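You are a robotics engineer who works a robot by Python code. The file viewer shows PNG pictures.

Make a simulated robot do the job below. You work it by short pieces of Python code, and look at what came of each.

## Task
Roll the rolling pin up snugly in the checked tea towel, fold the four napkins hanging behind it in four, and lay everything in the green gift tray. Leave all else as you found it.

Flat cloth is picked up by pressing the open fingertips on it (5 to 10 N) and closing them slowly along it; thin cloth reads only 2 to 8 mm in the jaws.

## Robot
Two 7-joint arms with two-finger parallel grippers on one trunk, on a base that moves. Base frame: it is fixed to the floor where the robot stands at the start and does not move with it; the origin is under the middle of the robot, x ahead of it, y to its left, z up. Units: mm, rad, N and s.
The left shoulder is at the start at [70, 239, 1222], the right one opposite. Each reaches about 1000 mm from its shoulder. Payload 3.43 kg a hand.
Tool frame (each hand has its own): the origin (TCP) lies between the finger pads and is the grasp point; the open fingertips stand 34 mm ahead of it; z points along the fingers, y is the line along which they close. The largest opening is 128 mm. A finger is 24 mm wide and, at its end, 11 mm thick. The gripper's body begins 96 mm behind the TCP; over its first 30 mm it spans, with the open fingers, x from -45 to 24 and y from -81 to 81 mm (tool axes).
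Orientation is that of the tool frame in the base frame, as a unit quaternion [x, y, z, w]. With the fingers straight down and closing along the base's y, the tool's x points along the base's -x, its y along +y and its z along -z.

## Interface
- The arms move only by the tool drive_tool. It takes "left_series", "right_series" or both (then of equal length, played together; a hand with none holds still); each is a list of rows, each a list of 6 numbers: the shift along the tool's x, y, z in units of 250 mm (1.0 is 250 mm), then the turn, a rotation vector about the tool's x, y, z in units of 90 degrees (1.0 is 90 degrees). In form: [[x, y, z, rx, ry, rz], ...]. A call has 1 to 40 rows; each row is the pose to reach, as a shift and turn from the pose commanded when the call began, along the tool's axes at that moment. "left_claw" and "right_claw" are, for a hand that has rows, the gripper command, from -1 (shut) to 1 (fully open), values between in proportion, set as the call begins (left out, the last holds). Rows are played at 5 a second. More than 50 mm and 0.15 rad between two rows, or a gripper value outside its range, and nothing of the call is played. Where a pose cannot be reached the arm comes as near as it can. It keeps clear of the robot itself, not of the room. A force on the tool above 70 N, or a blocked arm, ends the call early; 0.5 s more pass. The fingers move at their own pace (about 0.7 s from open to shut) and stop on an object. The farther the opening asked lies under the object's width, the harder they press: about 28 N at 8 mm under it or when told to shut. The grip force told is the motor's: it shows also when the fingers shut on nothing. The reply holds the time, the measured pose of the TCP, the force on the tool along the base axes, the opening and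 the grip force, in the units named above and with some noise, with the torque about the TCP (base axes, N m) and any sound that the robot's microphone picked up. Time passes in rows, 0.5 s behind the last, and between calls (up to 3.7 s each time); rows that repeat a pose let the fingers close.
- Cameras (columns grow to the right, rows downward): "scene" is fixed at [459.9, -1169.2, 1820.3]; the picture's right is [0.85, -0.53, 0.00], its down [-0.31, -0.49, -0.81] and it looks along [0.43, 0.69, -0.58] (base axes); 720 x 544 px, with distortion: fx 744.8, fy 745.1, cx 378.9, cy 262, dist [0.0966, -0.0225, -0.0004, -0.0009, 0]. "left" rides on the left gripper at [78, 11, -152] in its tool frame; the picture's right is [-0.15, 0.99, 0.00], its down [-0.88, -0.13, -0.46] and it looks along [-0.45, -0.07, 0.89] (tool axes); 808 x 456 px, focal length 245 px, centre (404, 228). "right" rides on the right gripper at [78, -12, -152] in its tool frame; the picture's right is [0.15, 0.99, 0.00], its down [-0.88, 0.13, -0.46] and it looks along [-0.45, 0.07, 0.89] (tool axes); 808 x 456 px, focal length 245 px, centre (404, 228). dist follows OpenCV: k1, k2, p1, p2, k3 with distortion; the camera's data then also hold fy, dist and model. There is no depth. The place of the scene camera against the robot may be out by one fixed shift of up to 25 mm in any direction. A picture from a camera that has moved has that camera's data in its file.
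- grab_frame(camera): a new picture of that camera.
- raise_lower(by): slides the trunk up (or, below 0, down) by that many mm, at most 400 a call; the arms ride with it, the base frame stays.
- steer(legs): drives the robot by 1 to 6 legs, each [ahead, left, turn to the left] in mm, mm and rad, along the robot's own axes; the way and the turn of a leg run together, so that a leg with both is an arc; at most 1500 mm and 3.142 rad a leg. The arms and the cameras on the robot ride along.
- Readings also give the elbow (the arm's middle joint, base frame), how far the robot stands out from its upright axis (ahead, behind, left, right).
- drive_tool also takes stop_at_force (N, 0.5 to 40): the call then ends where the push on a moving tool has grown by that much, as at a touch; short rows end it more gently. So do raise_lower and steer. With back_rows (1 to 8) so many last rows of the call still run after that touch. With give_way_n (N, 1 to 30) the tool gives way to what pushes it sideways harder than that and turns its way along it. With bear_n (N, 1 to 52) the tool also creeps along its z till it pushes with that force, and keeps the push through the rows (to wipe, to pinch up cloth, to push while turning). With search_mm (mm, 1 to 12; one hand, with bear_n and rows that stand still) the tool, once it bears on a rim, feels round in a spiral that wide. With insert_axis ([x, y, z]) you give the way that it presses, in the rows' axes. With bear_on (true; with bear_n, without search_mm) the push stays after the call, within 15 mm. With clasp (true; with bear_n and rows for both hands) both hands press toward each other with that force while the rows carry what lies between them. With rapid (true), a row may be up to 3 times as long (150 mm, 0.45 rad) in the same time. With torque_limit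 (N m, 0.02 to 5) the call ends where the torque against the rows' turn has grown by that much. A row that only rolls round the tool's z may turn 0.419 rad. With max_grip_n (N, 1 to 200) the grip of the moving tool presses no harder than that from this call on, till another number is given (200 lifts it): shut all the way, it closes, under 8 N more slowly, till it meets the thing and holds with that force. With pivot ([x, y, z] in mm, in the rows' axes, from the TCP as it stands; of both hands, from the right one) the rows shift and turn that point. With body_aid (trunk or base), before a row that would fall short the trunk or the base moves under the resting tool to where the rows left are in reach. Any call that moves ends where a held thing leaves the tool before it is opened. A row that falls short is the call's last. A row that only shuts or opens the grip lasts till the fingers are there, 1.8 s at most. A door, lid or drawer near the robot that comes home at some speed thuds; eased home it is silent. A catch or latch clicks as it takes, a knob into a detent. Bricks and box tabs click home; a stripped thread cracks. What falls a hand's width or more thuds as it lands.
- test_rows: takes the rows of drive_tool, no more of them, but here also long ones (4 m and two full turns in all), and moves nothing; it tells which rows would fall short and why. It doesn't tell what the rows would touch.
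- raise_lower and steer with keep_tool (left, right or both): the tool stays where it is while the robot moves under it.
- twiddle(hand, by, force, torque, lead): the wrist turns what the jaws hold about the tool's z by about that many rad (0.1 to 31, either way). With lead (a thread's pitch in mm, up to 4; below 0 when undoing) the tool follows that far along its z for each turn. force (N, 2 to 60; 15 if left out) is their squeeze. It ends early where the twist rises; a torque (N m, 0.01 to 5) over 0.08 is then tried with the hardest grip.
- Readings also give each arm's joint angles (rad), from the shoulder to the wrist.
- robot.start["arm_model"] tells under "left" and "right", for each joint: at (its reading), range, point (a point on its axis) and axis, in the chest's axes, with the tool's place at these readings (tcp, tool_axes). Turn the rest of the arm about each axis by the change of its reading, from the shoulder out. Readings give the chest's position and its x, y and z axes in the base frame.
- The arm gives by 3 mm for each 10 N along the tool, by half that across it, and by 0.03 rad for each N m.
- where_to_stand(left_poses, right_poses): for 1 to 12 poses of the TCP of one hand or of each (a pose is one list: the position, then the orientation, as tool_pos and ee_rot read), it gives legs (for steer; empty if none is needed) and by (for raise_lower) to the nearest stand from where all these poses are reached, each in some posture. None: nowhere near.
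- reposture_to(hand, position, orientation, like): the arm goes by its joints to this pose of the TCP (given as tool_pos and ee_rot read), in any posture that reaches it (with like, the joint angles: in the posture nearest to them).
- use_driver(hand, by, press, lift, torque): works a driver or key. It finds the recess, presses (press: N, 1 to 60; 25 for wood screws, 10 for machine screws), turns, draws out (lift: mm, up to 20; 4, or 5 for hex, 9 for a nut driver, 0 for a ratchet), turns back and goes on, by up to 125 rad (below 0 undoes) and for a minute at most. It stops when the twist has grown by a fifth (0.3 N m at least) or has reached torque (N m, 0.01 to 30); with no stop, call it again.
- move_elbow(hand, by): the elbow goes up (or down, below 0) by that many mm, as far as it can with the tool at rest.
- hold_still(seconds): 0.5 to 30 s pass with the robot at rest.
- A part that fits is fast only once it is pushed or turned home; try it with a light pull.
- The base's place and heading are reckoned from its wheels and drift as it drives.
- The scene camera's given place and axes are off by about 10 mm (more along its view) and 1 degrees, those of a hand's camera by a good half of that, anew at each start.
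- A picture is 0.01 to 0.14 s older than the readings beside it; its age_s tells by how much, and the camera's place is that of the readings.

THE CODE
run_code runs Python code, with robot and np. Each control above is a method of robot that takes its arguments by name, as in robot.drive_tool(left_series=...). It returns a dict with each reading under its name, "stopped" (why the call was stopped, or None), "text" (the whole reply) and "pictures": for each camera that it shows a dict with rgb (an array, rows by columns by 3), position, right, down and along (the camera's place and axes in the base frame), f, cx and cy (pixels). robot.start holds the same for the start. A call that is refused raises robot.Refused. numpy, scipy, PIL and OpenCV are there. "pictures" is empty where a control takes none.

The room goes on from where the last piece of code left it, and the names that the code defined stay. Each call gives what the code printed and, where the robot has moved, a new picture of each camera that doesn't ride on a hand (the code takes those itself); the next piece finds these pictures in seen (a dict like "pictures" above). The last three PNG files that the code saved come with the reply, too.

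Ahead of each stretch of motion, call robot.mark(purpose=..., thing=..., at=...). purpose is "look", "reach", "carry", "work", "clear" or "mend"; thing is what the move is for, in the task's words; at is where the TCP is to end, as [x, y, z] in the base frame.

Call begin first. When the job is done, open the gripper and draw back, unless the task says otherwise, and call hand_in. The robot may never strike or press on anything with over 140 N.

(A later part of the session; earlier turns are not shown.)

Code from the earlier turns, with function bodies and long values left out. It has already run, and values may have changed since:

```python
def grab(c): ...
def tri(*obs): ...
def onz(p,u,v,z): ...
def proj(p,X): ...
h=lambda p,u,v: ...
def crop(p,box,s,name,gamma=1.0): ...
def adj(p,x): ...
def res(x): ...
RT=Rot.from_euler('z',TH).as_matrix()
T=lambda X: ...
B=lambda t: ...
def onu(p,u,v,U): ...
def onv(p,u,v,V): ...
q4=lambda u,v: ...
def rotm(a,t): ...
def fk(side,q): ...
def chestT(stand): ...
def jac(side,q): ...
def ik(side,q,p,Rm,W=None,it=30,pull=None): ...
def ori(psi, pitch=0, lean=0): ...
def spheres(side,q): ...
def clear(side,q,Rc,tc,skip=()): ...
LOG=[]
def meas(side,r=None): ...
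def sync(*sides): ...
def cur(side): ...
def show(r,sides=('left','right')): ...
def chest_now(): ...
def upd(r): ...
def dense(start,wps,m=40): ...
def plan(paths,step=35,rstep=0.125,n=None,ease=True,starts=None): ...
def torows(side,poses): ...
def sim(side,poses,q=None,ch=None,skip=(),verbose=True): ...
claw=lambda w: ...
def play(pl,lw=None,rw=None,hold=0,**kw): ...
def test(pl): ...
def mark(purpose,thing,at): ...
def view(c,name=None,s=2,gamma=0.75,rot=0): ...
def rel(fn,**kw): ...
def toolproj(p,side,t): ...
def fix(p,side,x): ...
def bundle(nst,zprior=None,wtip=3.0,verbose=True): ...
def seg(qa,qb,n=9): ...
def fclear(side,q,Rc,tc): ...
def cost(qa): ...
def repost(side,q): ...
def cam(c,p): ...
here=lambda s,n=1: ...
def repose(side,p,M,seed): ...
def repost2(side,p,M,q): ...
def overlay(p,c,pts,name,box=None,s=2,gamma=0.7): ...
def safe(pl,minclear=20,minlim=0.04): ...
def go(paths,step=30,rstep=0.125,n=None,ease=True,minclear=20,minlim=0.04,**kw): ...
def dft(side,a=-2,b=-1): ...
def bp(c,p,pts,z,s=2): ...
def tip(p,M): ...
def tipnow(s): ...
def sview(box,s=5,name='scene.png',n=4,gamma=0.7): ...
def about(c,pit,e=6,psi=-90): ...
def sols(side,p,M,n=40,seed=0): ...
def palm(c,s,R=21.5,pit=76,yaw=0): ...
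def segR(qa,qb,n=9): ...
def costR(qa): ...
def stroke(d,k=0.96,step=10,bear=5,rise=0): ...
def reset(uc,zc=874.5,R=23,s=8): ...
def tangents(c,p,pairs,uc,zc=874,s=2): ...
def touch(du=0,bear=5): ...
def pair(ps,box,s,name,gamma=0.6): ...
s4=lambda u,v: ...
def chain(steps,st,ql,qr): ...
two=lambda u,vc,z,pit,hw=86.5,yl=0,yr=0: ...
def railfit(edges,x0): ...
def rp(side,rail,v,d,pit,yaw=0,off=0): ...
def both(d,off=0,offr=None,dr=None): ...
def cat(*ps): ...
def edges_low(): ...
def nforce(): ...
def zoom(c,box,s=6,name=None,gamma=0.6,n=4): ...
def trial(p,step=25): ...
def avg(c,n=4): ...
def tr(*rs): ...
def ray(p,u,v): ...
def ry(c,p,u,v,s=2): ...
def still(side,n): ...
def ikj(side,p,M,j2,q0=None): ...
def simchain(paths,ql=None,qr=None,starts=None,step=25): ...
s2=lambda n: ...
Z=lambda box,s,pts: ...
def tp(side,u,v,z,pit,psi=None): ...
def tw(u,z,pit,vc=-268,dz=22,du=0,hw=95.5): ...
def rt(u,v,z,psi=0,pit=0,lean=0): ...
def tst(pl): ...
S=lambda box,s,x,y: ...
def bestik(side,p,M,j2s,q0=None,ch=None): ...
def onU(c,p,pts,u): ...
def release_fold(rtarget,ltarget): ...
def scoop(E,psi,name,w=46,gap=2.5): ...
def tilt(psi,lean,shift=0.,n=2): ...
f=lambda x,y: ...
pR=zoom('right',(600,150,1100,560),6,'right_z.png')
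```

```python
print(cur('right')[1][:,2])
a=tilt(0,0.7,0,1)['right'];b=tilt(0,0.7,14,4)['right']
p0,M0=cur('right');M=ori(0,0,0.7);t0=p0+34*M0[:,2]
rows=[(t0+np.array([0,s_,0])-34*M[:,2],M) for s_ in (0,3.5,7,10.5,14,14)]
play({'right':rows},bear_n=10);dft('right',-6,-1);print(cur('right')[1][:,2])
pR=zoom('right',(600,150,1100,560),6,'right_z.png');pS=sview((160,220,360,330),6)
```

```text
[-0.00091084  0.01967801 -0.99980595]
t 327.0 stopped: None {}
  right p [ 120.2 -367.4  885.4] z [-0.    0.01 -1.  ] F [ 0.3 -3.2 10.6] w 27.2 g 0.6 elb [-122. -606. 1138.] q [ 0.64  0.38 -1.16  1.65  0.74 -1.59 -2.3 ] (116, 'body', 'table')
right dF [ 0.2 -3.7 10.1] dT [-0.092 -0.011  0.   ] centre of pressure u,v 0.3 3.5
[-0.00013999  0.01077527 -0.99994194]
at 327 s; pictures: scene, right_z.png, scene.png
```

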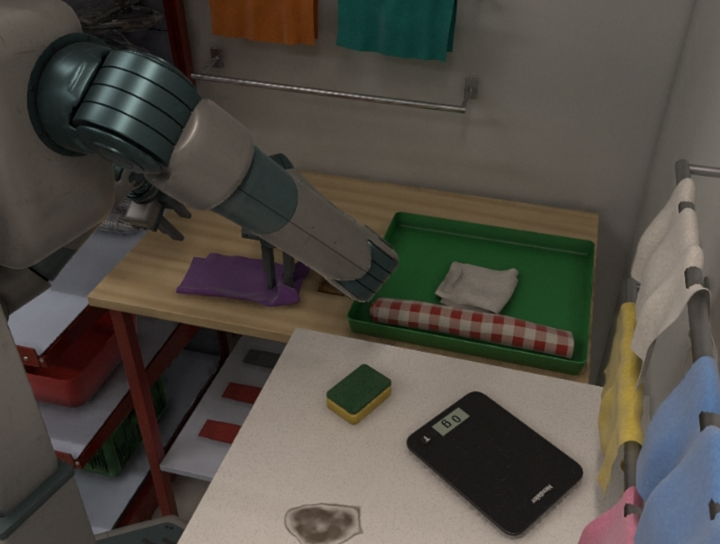

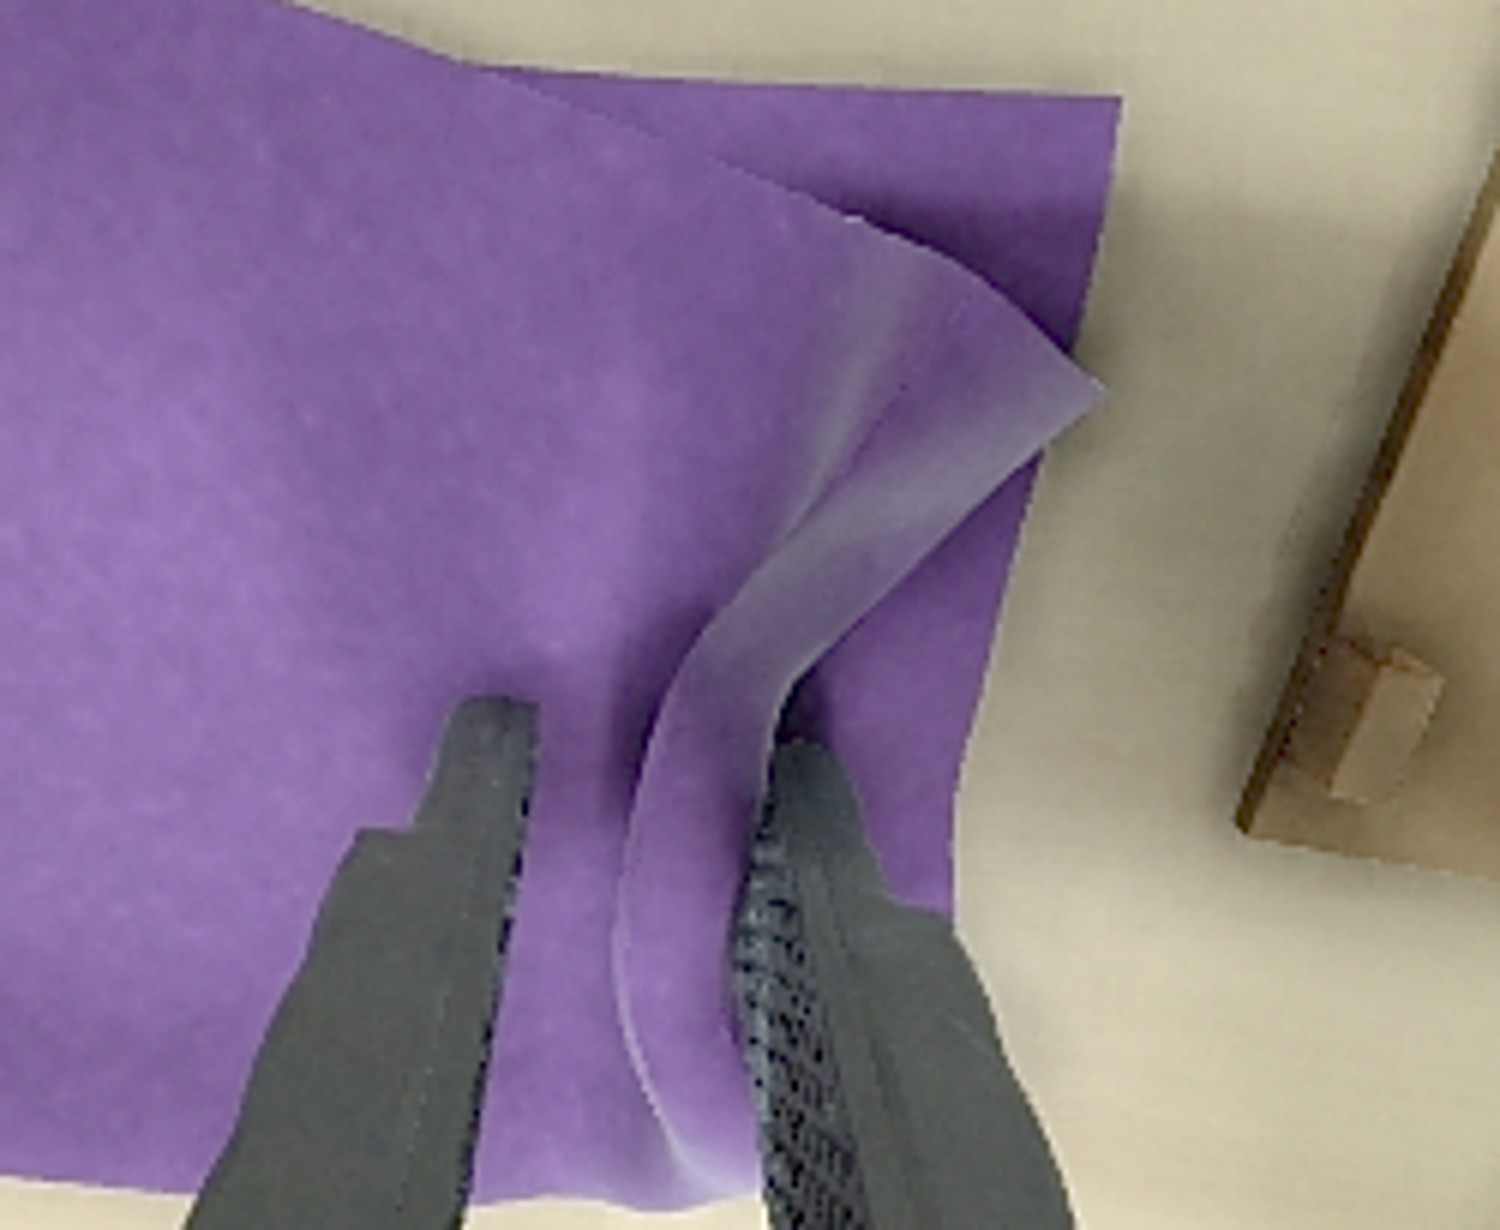

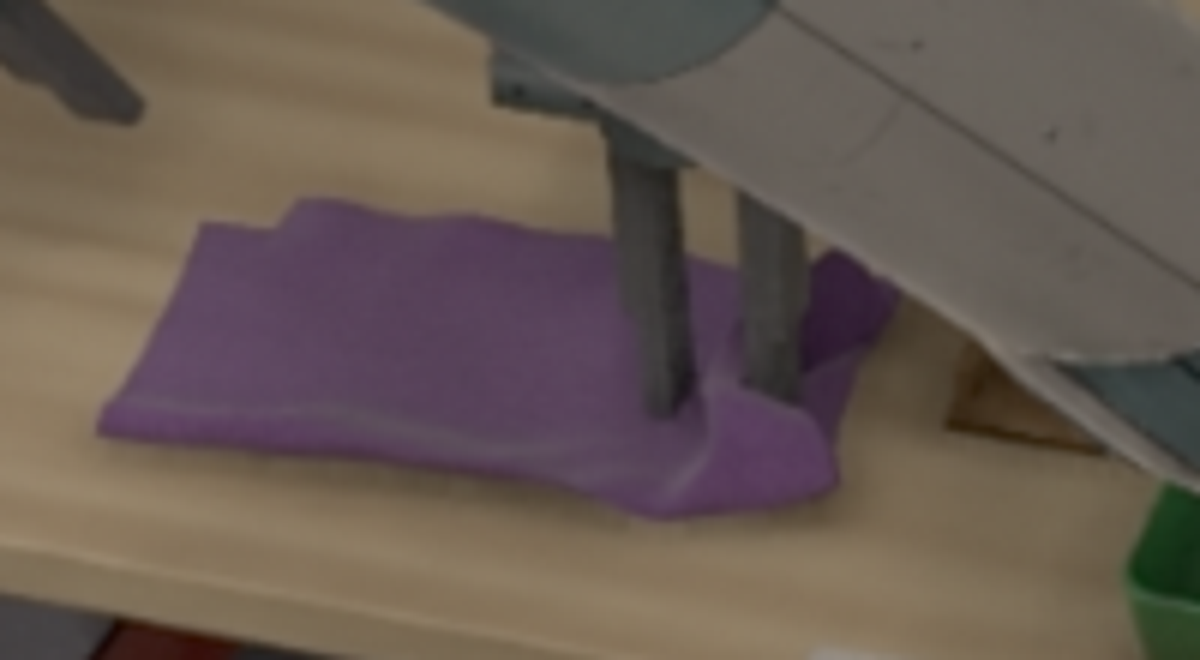

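```python
play(tilt(0,1.3,0,1),hold=1)
play(still('right',2),rw=48)
play(tilt(0,0.55,0,1),hold=3,bear_n=11);dft('right',-9,-1);dft('right');print(cur('right')[1][:,2])
pR=zoom('right',(600,150,1100,560),6,'right_z.png');pS=sview((160,220,360,330),6)
```

```text
t 327.4 stopped: None {}
  right p [ 120.2 -367.6  885.6] z [ 0.01  0.02 -1.  ] F [ 1.3 -2.8 10.6] w 27.2 g 0.2 elb [-124. -608. 1138.] q [ 0.64  0.39 -1.15  1.66  0.74 -1.58 -2.3 ] (115, 'body', 'table')
t 328.8 stopped: None {}
  right p [ 120.5 -367.8  886.1] z [ 0.    0.02 -1.  ] F [ 0.  -0.1  1. ] w 47.8 g 0.1 elb [-124. -608. 1138.] q [ 0.64  0.39 -1.15  1.66  0.74 -1.58 -2.3 ] (116, 'body', 'table')
t 329.8 stopped: None {}
  right p [ 120.6 -367.5  885.5] z [ 0.    0.01 -1.  ] F [-1.1 -0.3 11.6] w 47.8 g 0.1 elb [-122. -607. 1138.] q [ 0.64  0.38 -1.16  1.65  0.74 -1.58 -2.3 ] (116, 'body', 'table')
right dF [-1.2 -0.9 11.1] dT [-0.121  0.016 -0.02 ] centre of pressure u,v 2.3 -8.1
right dF [-1.1 -0.2 10.6] dT [-0.256  0.031 -0.02 ] centre of pressure u,v 0.6 -23.6
[ 0.00248652  0.0119058  -0.99992603]
at 330 s; pictures: scene, right_z.png, scene.png
```

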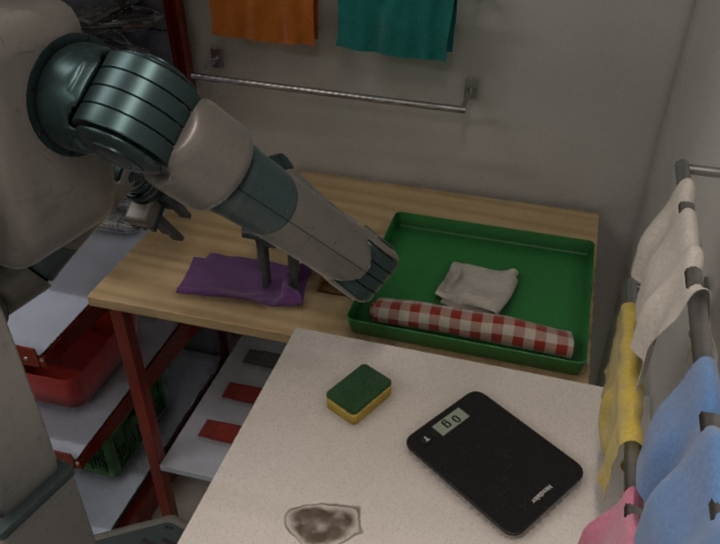

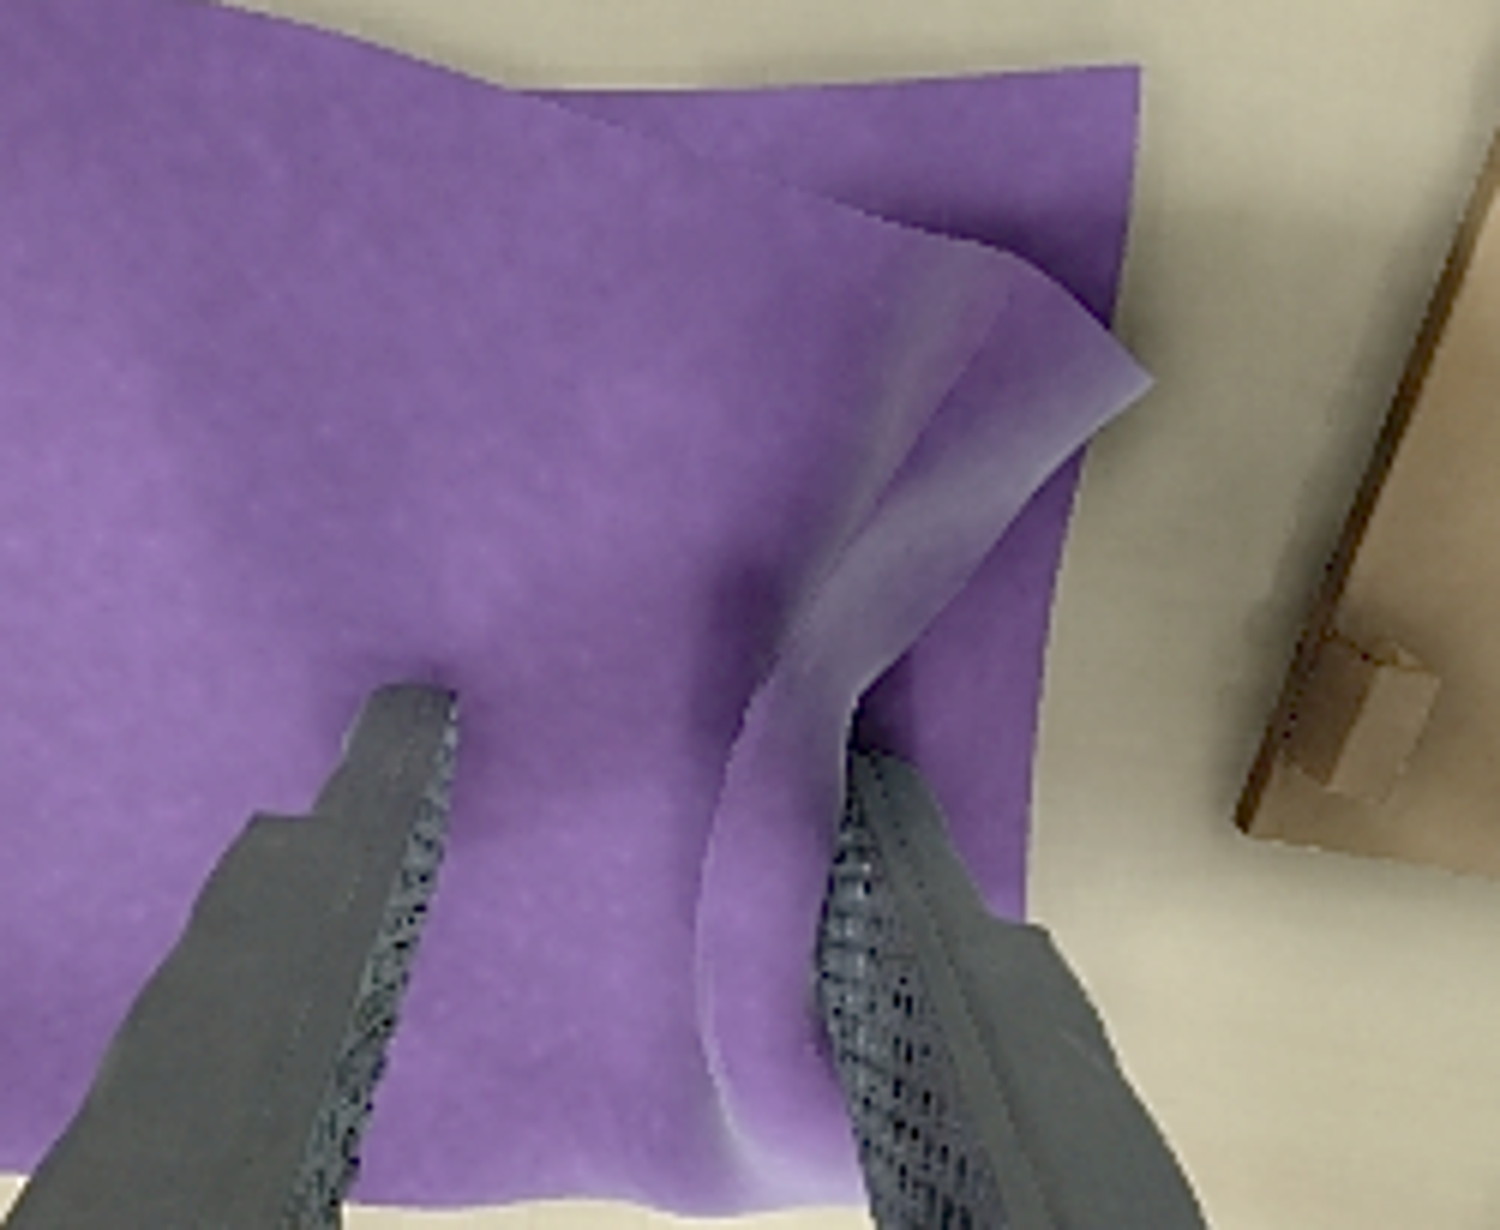

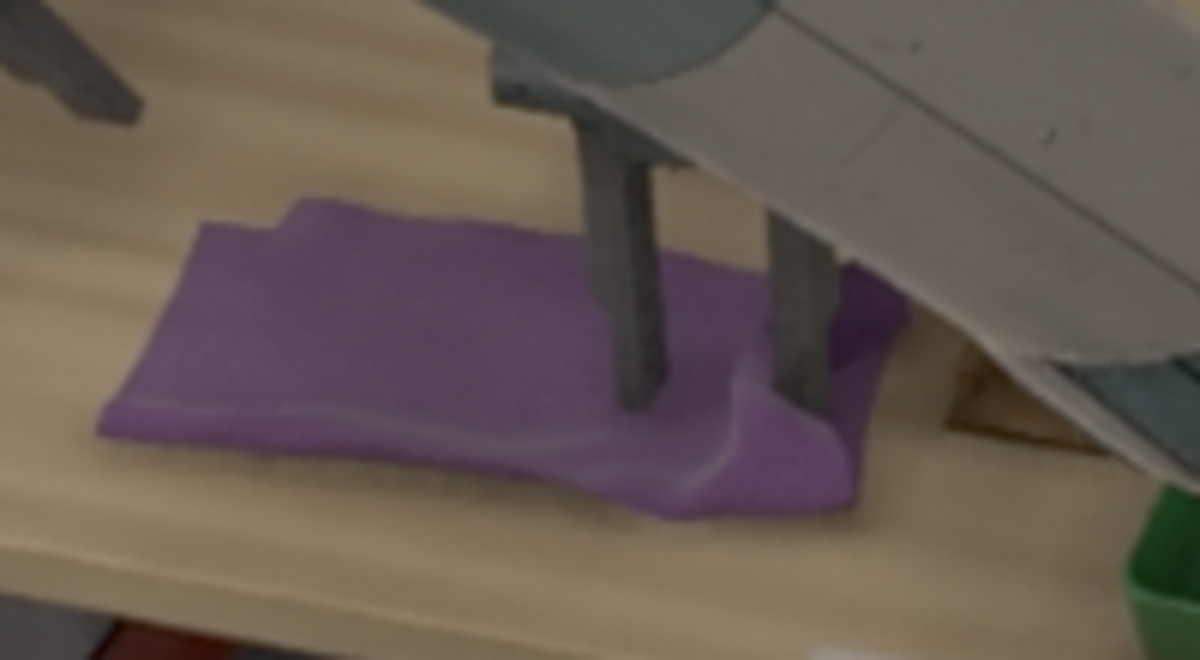

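```python
play(tilt(0,0.38,0,1),hold=2,bear_n=11);dft('right',-3,-1);print(cur('right')[1][:,2])
r=play(still('right',6),rw=0,bear_n=11,max_grip_n=22);dft('right',-4,-1)
pR=zoom('right',(600,150,1100,560),6,'right_z.png');pS=sview((160,220,360,330),6)
```

```text
t 330.6 stopped: None {}
  right p [ 120.7 -367.2  885.4] z [ 0.    0.01 -1.  ] F [-1.  -1.1 10.6] w 47.8 g 0.2 elb [-121. -606. 1138.] q [ 0.64  0.38 -1.16  1.65  0.73 -1.59 -2.29] (116, 'body', 'table')
right dF [-1.  -1.   9.6] dT [-0.122  0.044  0.   ] centre of pressure u,v -1.0 -9.3
[ 0.00290805  0.00745402 -0.99996799]
t 332.9 stopped: None {}
  right p [ 121.5 -367.6  885.3] z [ 0.    0.01 -1.  ] F [-0.4 -2.1 12. ] w 11.2 g 20.5 elb [-121. -606. 1138.] q [ 0.64  0.38 -1.16  1.65  0.74 -1.59 -2.29] (116, 'body', 'table')
right dF [-0.4 -1.9 11. ] dT [-0.092  0.003  0.03 ] centre of pressure u,v 1.0 -2.4
at 333 s; pictures: scene, right_z.png, scene.png
```

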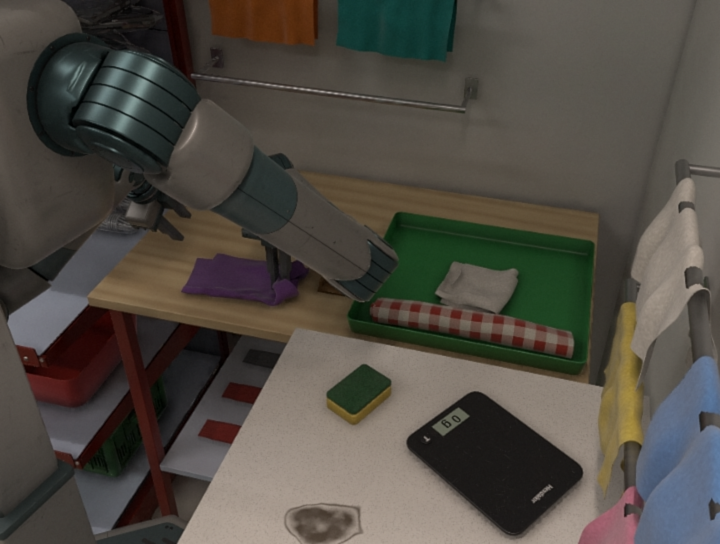

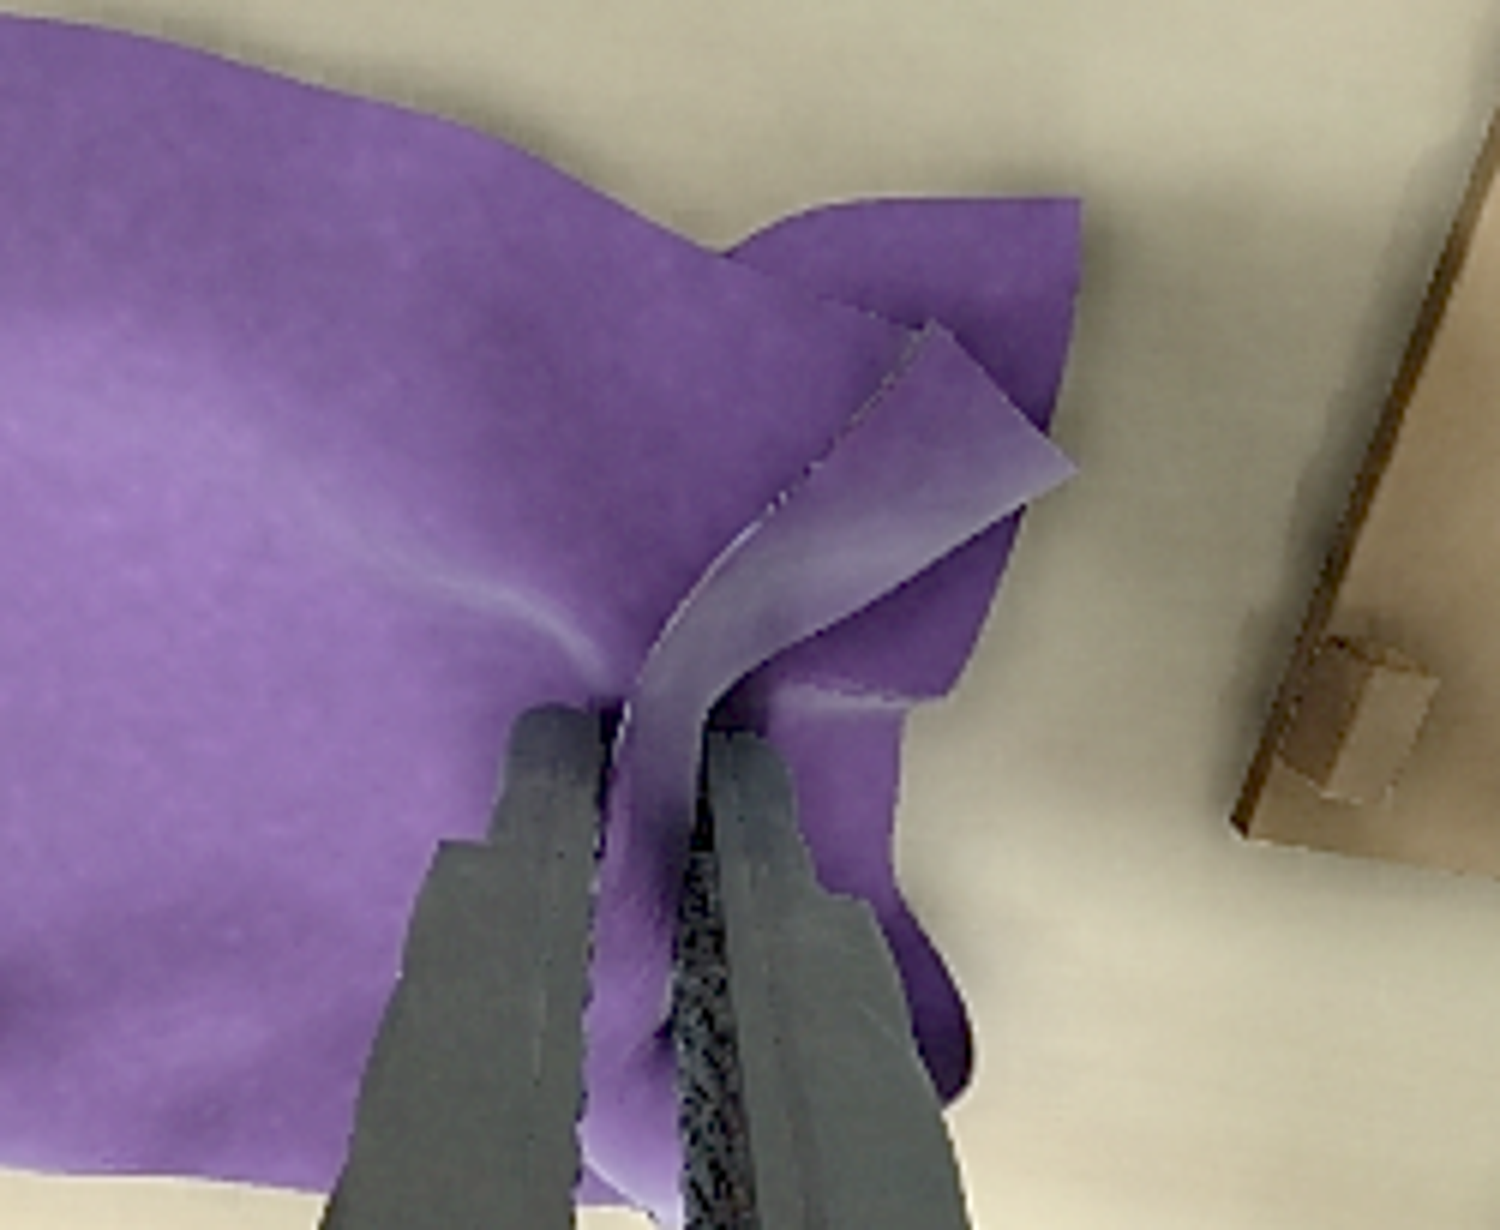

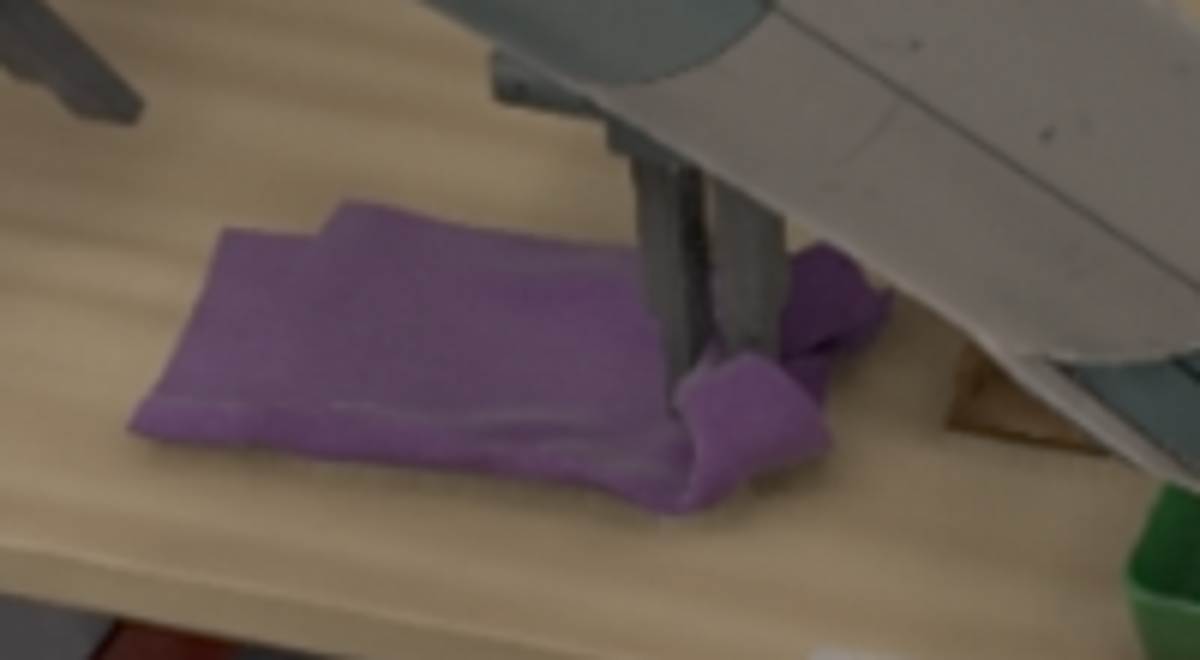

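```python
mark('carry','purple napkin',(130,-372,945))
go({'right':[rt(128,-370,912,0,0,0)]},step=14,minlim=0.02)
pR=view('right');pS=sview((160,200,360,330),6)
```

```text
sim right 6 q [ 0.71  0.39 -1.12  1.74  0.8  -1.71 -2.26] elb [-105. -614. 1159.] err 0.0 lim 0.3 (119, 'body', 'table')
t 334.7 stopped: None {}
  right p [ 127.  -369.1  941.8] z [-0.  0. -1.] F [0.1 0.4 0.6] w 10.6 g 18.5 elb [-104. -616. 1157.] q [ 0.7   0.39 -1.13  1.75  0.8  -1.7  -2.25] (173, 'body', 'table')
at 335 s; pictures: scene, right.png, scene.png
```

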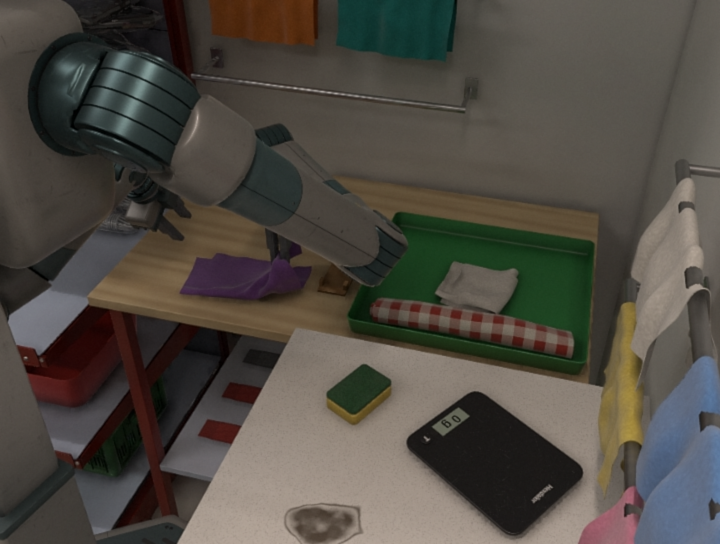

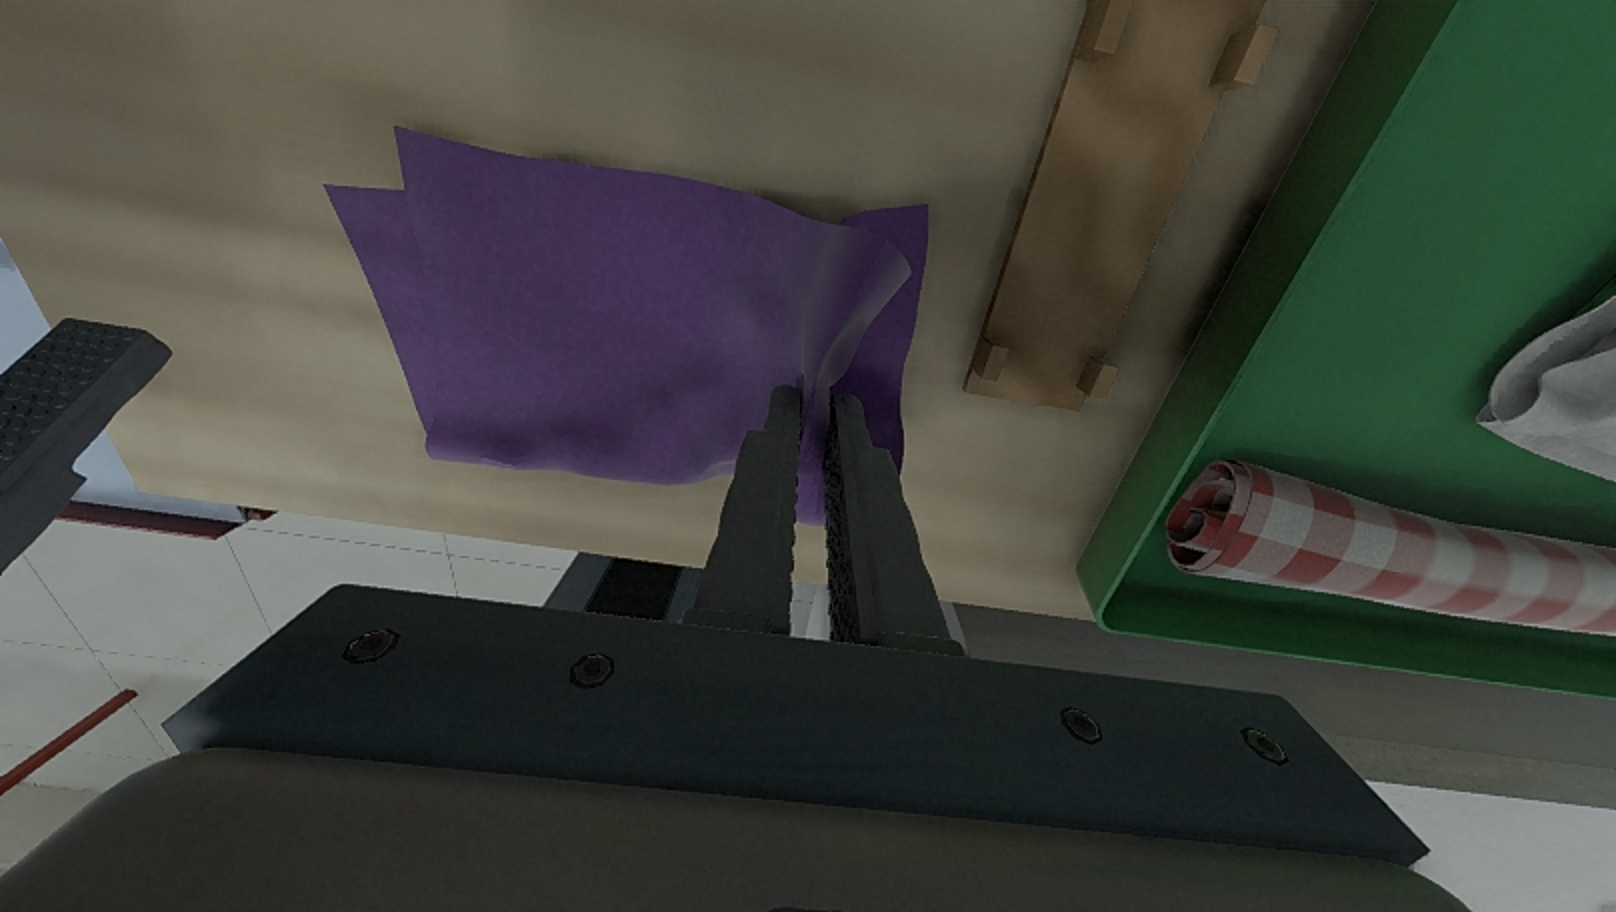

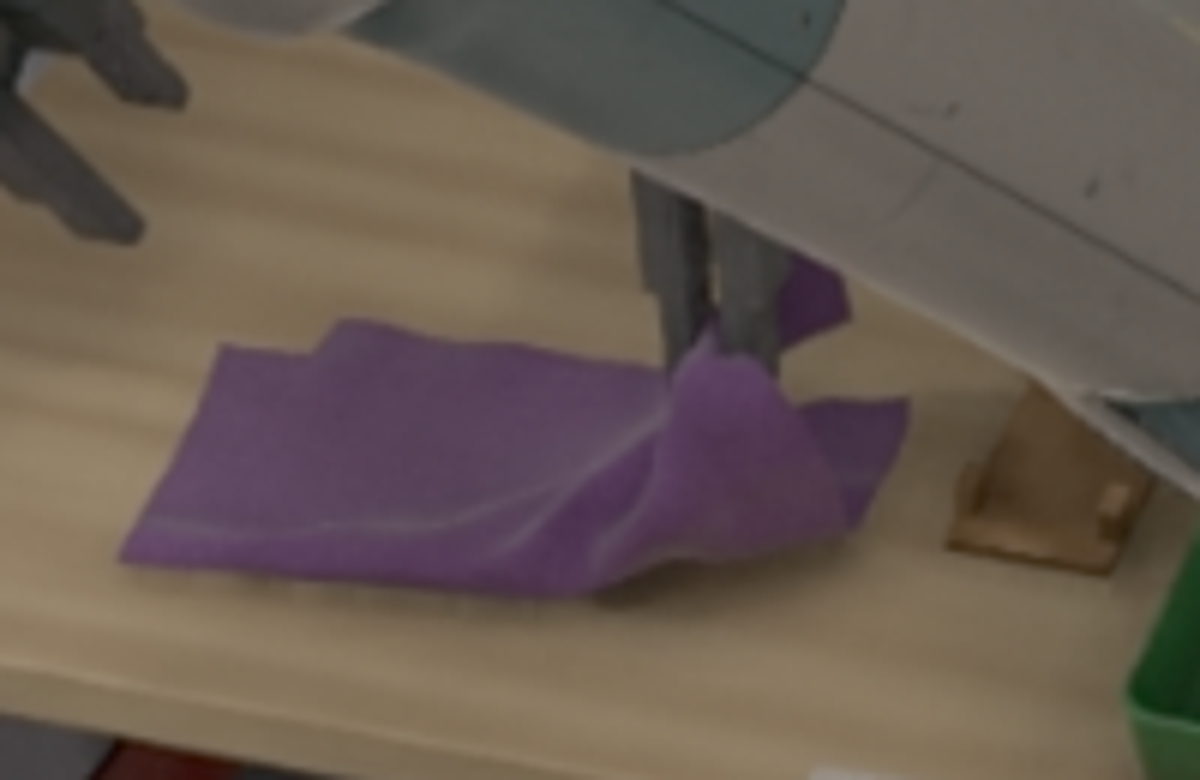

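```python
print('lower edge',bp('right',pR,[(928,204),(920,290),(905,360),(900,410),(903,450)],851))
print('lower far-left',bp('right',pR,[(323,184)],851),'top far-left',bp('right',pR,[(394,125)],853),'near-left',bp('right',pR,[(427,450)],857))
pZ=zoom('right',(700,150,1000,560),7,'right_z.png',gamma=0.5,n=8)
w=[(i,L.get('right_width')) for i,L in enumerate(LOG) if L.get('right_grasp_force',0)>6];print(w[-90:])
```

```text
lower edge [[ 208.4 -405.6  851. ]
 [ 174.  -411.3  851. ]
 [ 141.2 -412.6  851. ]
 [ 115.4 -416.5  851. ]
 [  93.4 -423.6  851. ]]
lower far-left [[ 175.6 -152.5  851. ]] top far-left [[ 202.1 -188.5  853. ]] near-left [[  55.7 -176.1  857. ]]
[(8, 40.2), (9, 40.2), (10, 40.2), (19, 5.4), (20, 5.0), (21, 5.0), (25, 43.4), (26, 42.2), (27, 42.2), (46, 44.9), (47, 44.8), (48, 44.2), (49, 44.2), (58, 18.1), (59, 2.2), (60, 2.2), (61, 2.2), (62, 2.2), (63, 2.2), (68, 1.9), (74, 1.8), (75, 1.8), (76, 1.8), (77, 1.8), (78, 1.8), (79, 1.8), (80, 1.8), (81, 1.8), (82, 1.8), (83, 1.8), (84, 1.8), (94, 10.7), (95, 2.8), (96, 2.8), (97, 2.8), (98, 2.8), (104, 18.2), (105, 2.2), (106, 2.2), (107, 2.2), (112, 2.0), (113, 2.0), (114, 2.0), (122, 13.1), (123, 13.0), (124, 12.7), (125, 12.7), (129, 13.0), (130, 13.0), (131, 13.0), (140, 11.2), (141, 10.6)]
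at 335 s; pictures: right_z.png
```

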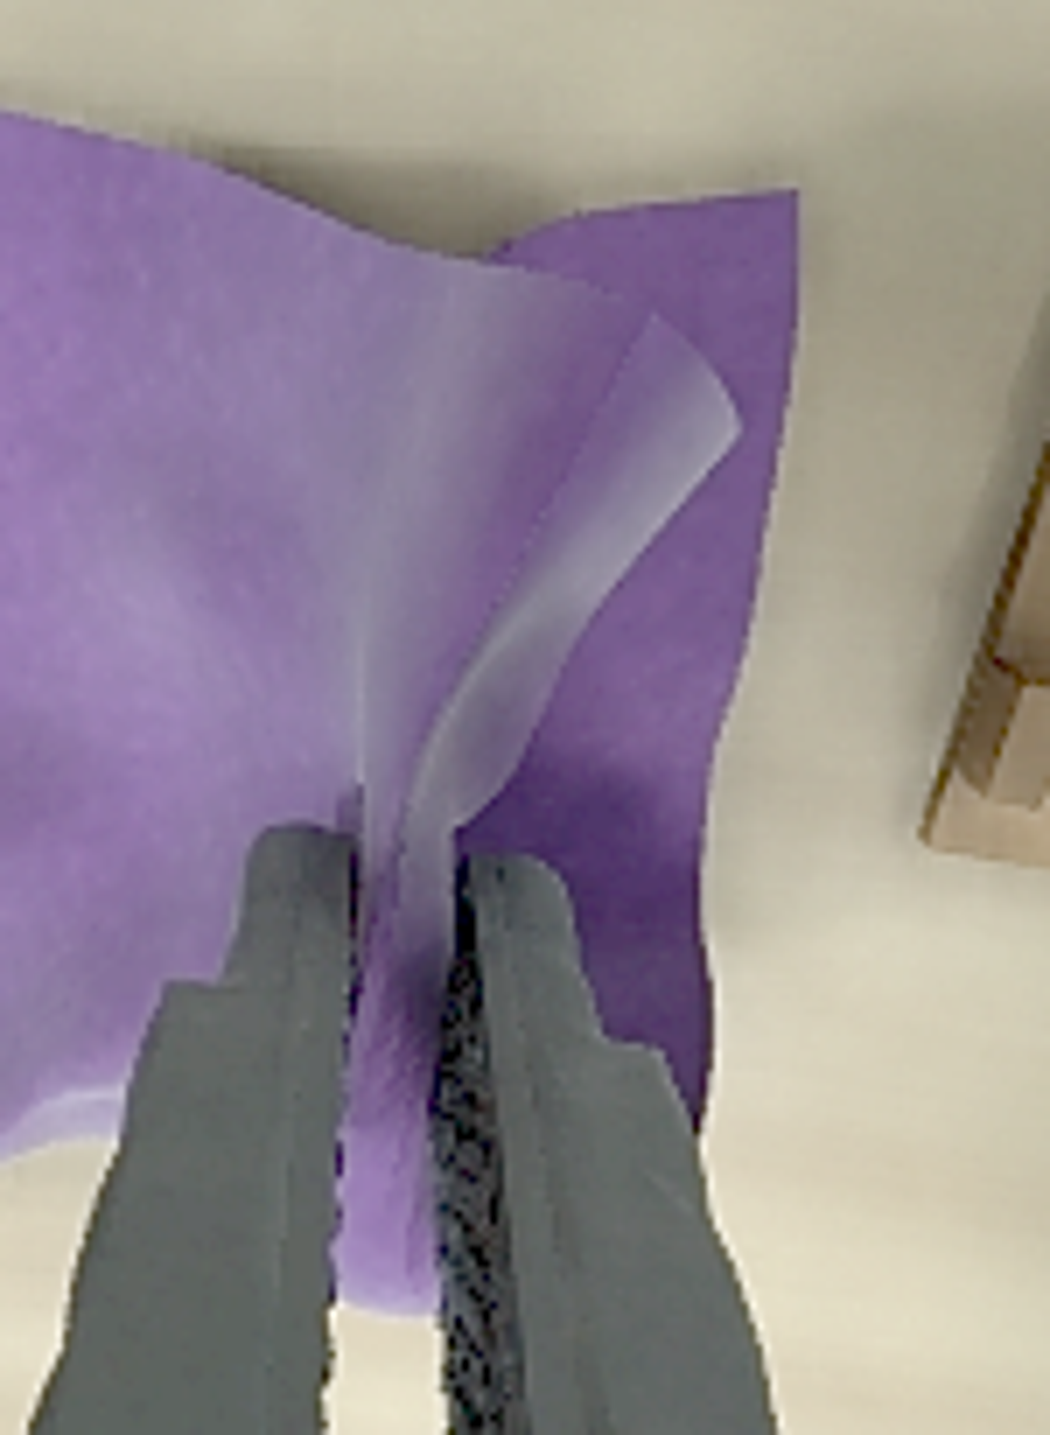

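```python
mark('mend','purple napkin',(124,-376,885))
go({'right':[rt(126,-375,875,0,0,-1.2),rt(124,-376,855,0,0,-1.2)]},step=14,minlim=0.02)
play(still('right',3),bear_n=6);dft('right')
play(still('right',3),rw=50,bear_n=6,max_grip_n=200);dft('right',-4,-1)
print(cur('right'))
pR=zoom('right',(600,150,1100,560),6,'right_z.png');pS=sview((160,220,360,330),6)
```

```text
sim right 6 q [ 0.66  0.38 -1.17  1.63  0.74 -1.6  -2.3 ] elb [-116. -607. 1144.] err 0.0 lim 0.31 (116, 'body', 'table')
t 336.3 stopped: None {}
  right p [ 123.4 -374.3  885.7] z [-0.   -0.02 -1.  ] F [-0.3 -0.5  3.1] w 10.6 g 18.6 elb [-116. -609. 1144.] q [ 0.66  0.38 -1.18  1.64  0.74 -1.6  -2.29] (116, 'body', 'table')
t 337.1 stopped: None {}
  right p [ 123.2 -374.3  885.6] z [-0.   -0.02 -1.  ] F [-0.6 -0.9  6.5] w 10.6 g 18.6 elb [-116. -609. 1144.] q [ 0.66  0.38 -1.18  1.64  0.74 -1.6  -2.29] (115, 'body', 'table')
right dF [-0.3 -0.4  3.4] dT [0.007 0.007 0.   ] centre of pressure u,v 0.5 6.3
t 338.1 stopped: None {}
  right p [ 123.7 -374.7  885.8] z [-0.   -0.01 -1.  ] F [ 0.1 -1.3  5.6] w 50.3 g 0.1 elb [-117. -610. 1144.] q [ 0.66  0.39 -1.18  1.64  0.74 -1.59 -2.29] (115, 'body', 'table')
right dF [ 0.1 -1.7  5. ] dT [ 0.174  0.071 -0.01 ] centre of pressure u,v -14.7 46.3
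(array([ 123.6780203 , -374.70368571,  885.8       ]), array([[ 0.99999252,  0.00297581, -0.0024725 ],
       [ 0.00294615, -0.99992466, -0.01191578],
       [-0.00250777,  0.01190841, -0.99992595]]))
at 338 s; pictures: scene, right_z.png, scene.png
```

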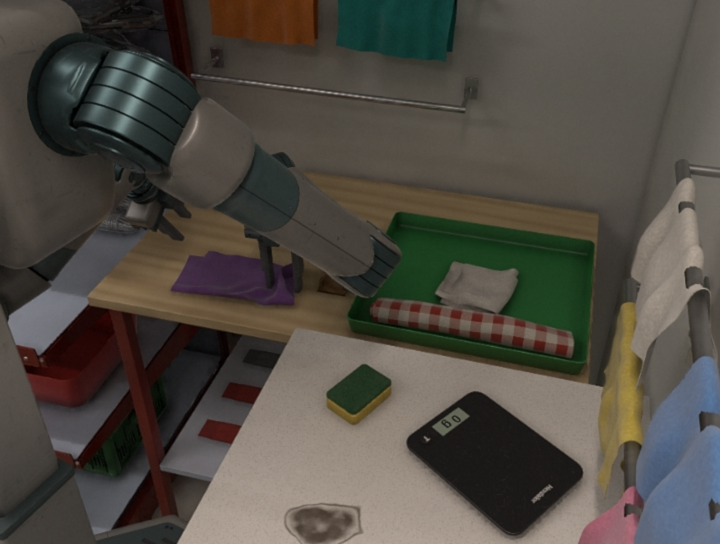

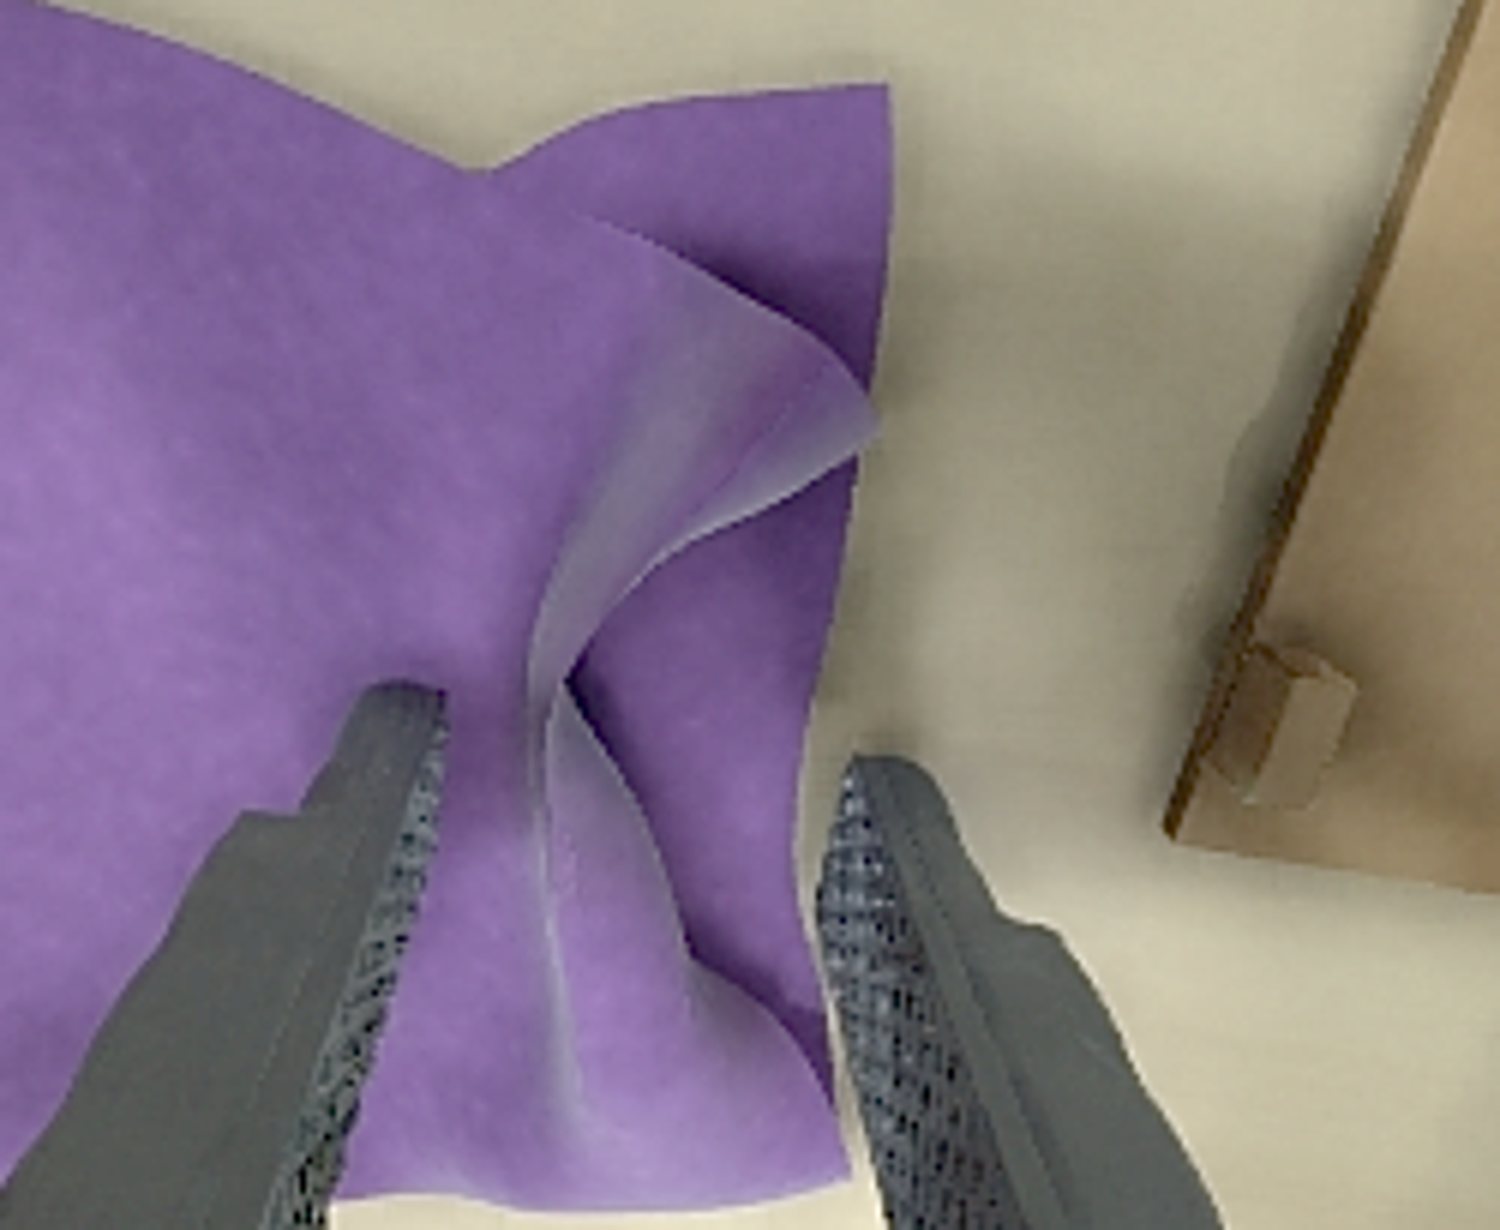

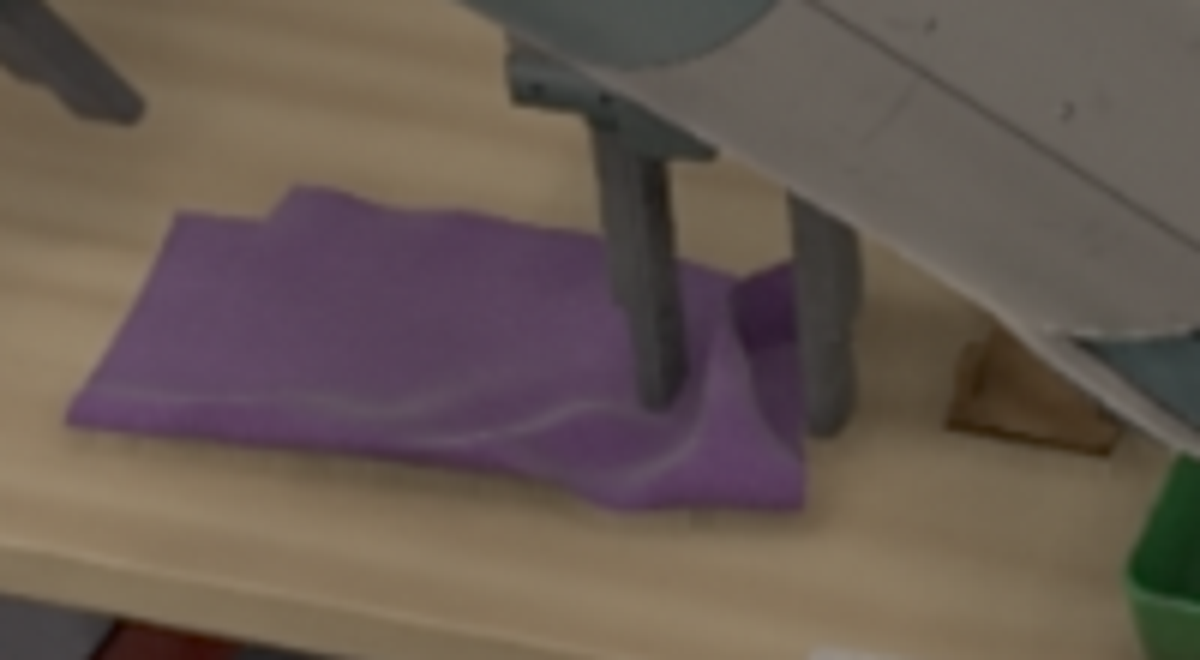

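```python
mark('work','purple napkin',(124,-375,885))
play(tilt(0,0.7,0,2),hold=3,bear_n=10);dft('right',-5,-1);print(cur('right')[1][:,2])
r=play(still('right',6),rw=0,bear_n=10,max_grip_n=40);dft('right',-6,-1)
pR=zoom('right',(600,150,1100,560),6,'right_z.png');pS=sview((160,220,360,330),6)
```

```text
t 339.3 stopped: None {}
  right p [ 123.8 -375.3  885.2] z [-0.    0.01 -1.  ] F [-0.6 -1.5 10.2] w 50.3 g 0.0 elb [-119. -612. 1144.] q [ 0.66  0.39 -1.17  1.64  0.75 -1.57 -2.31] (115, 'body', 'table')
right dF [-0.6 -1.9  9.6] dT [0.185 0.142 0.03 ] centre of pressure u,v -12.6 25.9
[-0.00343942  0.00775346 -0.99996403]
t 345.5 stopped: None {}
  right p [ 123.9 -375.6  885.2] z [ 0.    0.01 -1.  ] F [ 0.9 -0.8 10.3] w 4.8 g 7.8 elb [-120. -613. 1144.] q [ 0.66  0.4  -1.17  1.64  0.75 -1.57 -2.3 ] (115, 'body', 'table')
right dF [ 0.8 -1.2  9.7] dT [ 0.104  0.054 -0.03 ] centre of pressure u,v -8.5 14.8
at 346 s; pictures: scene, right_z.png, scene.png
```

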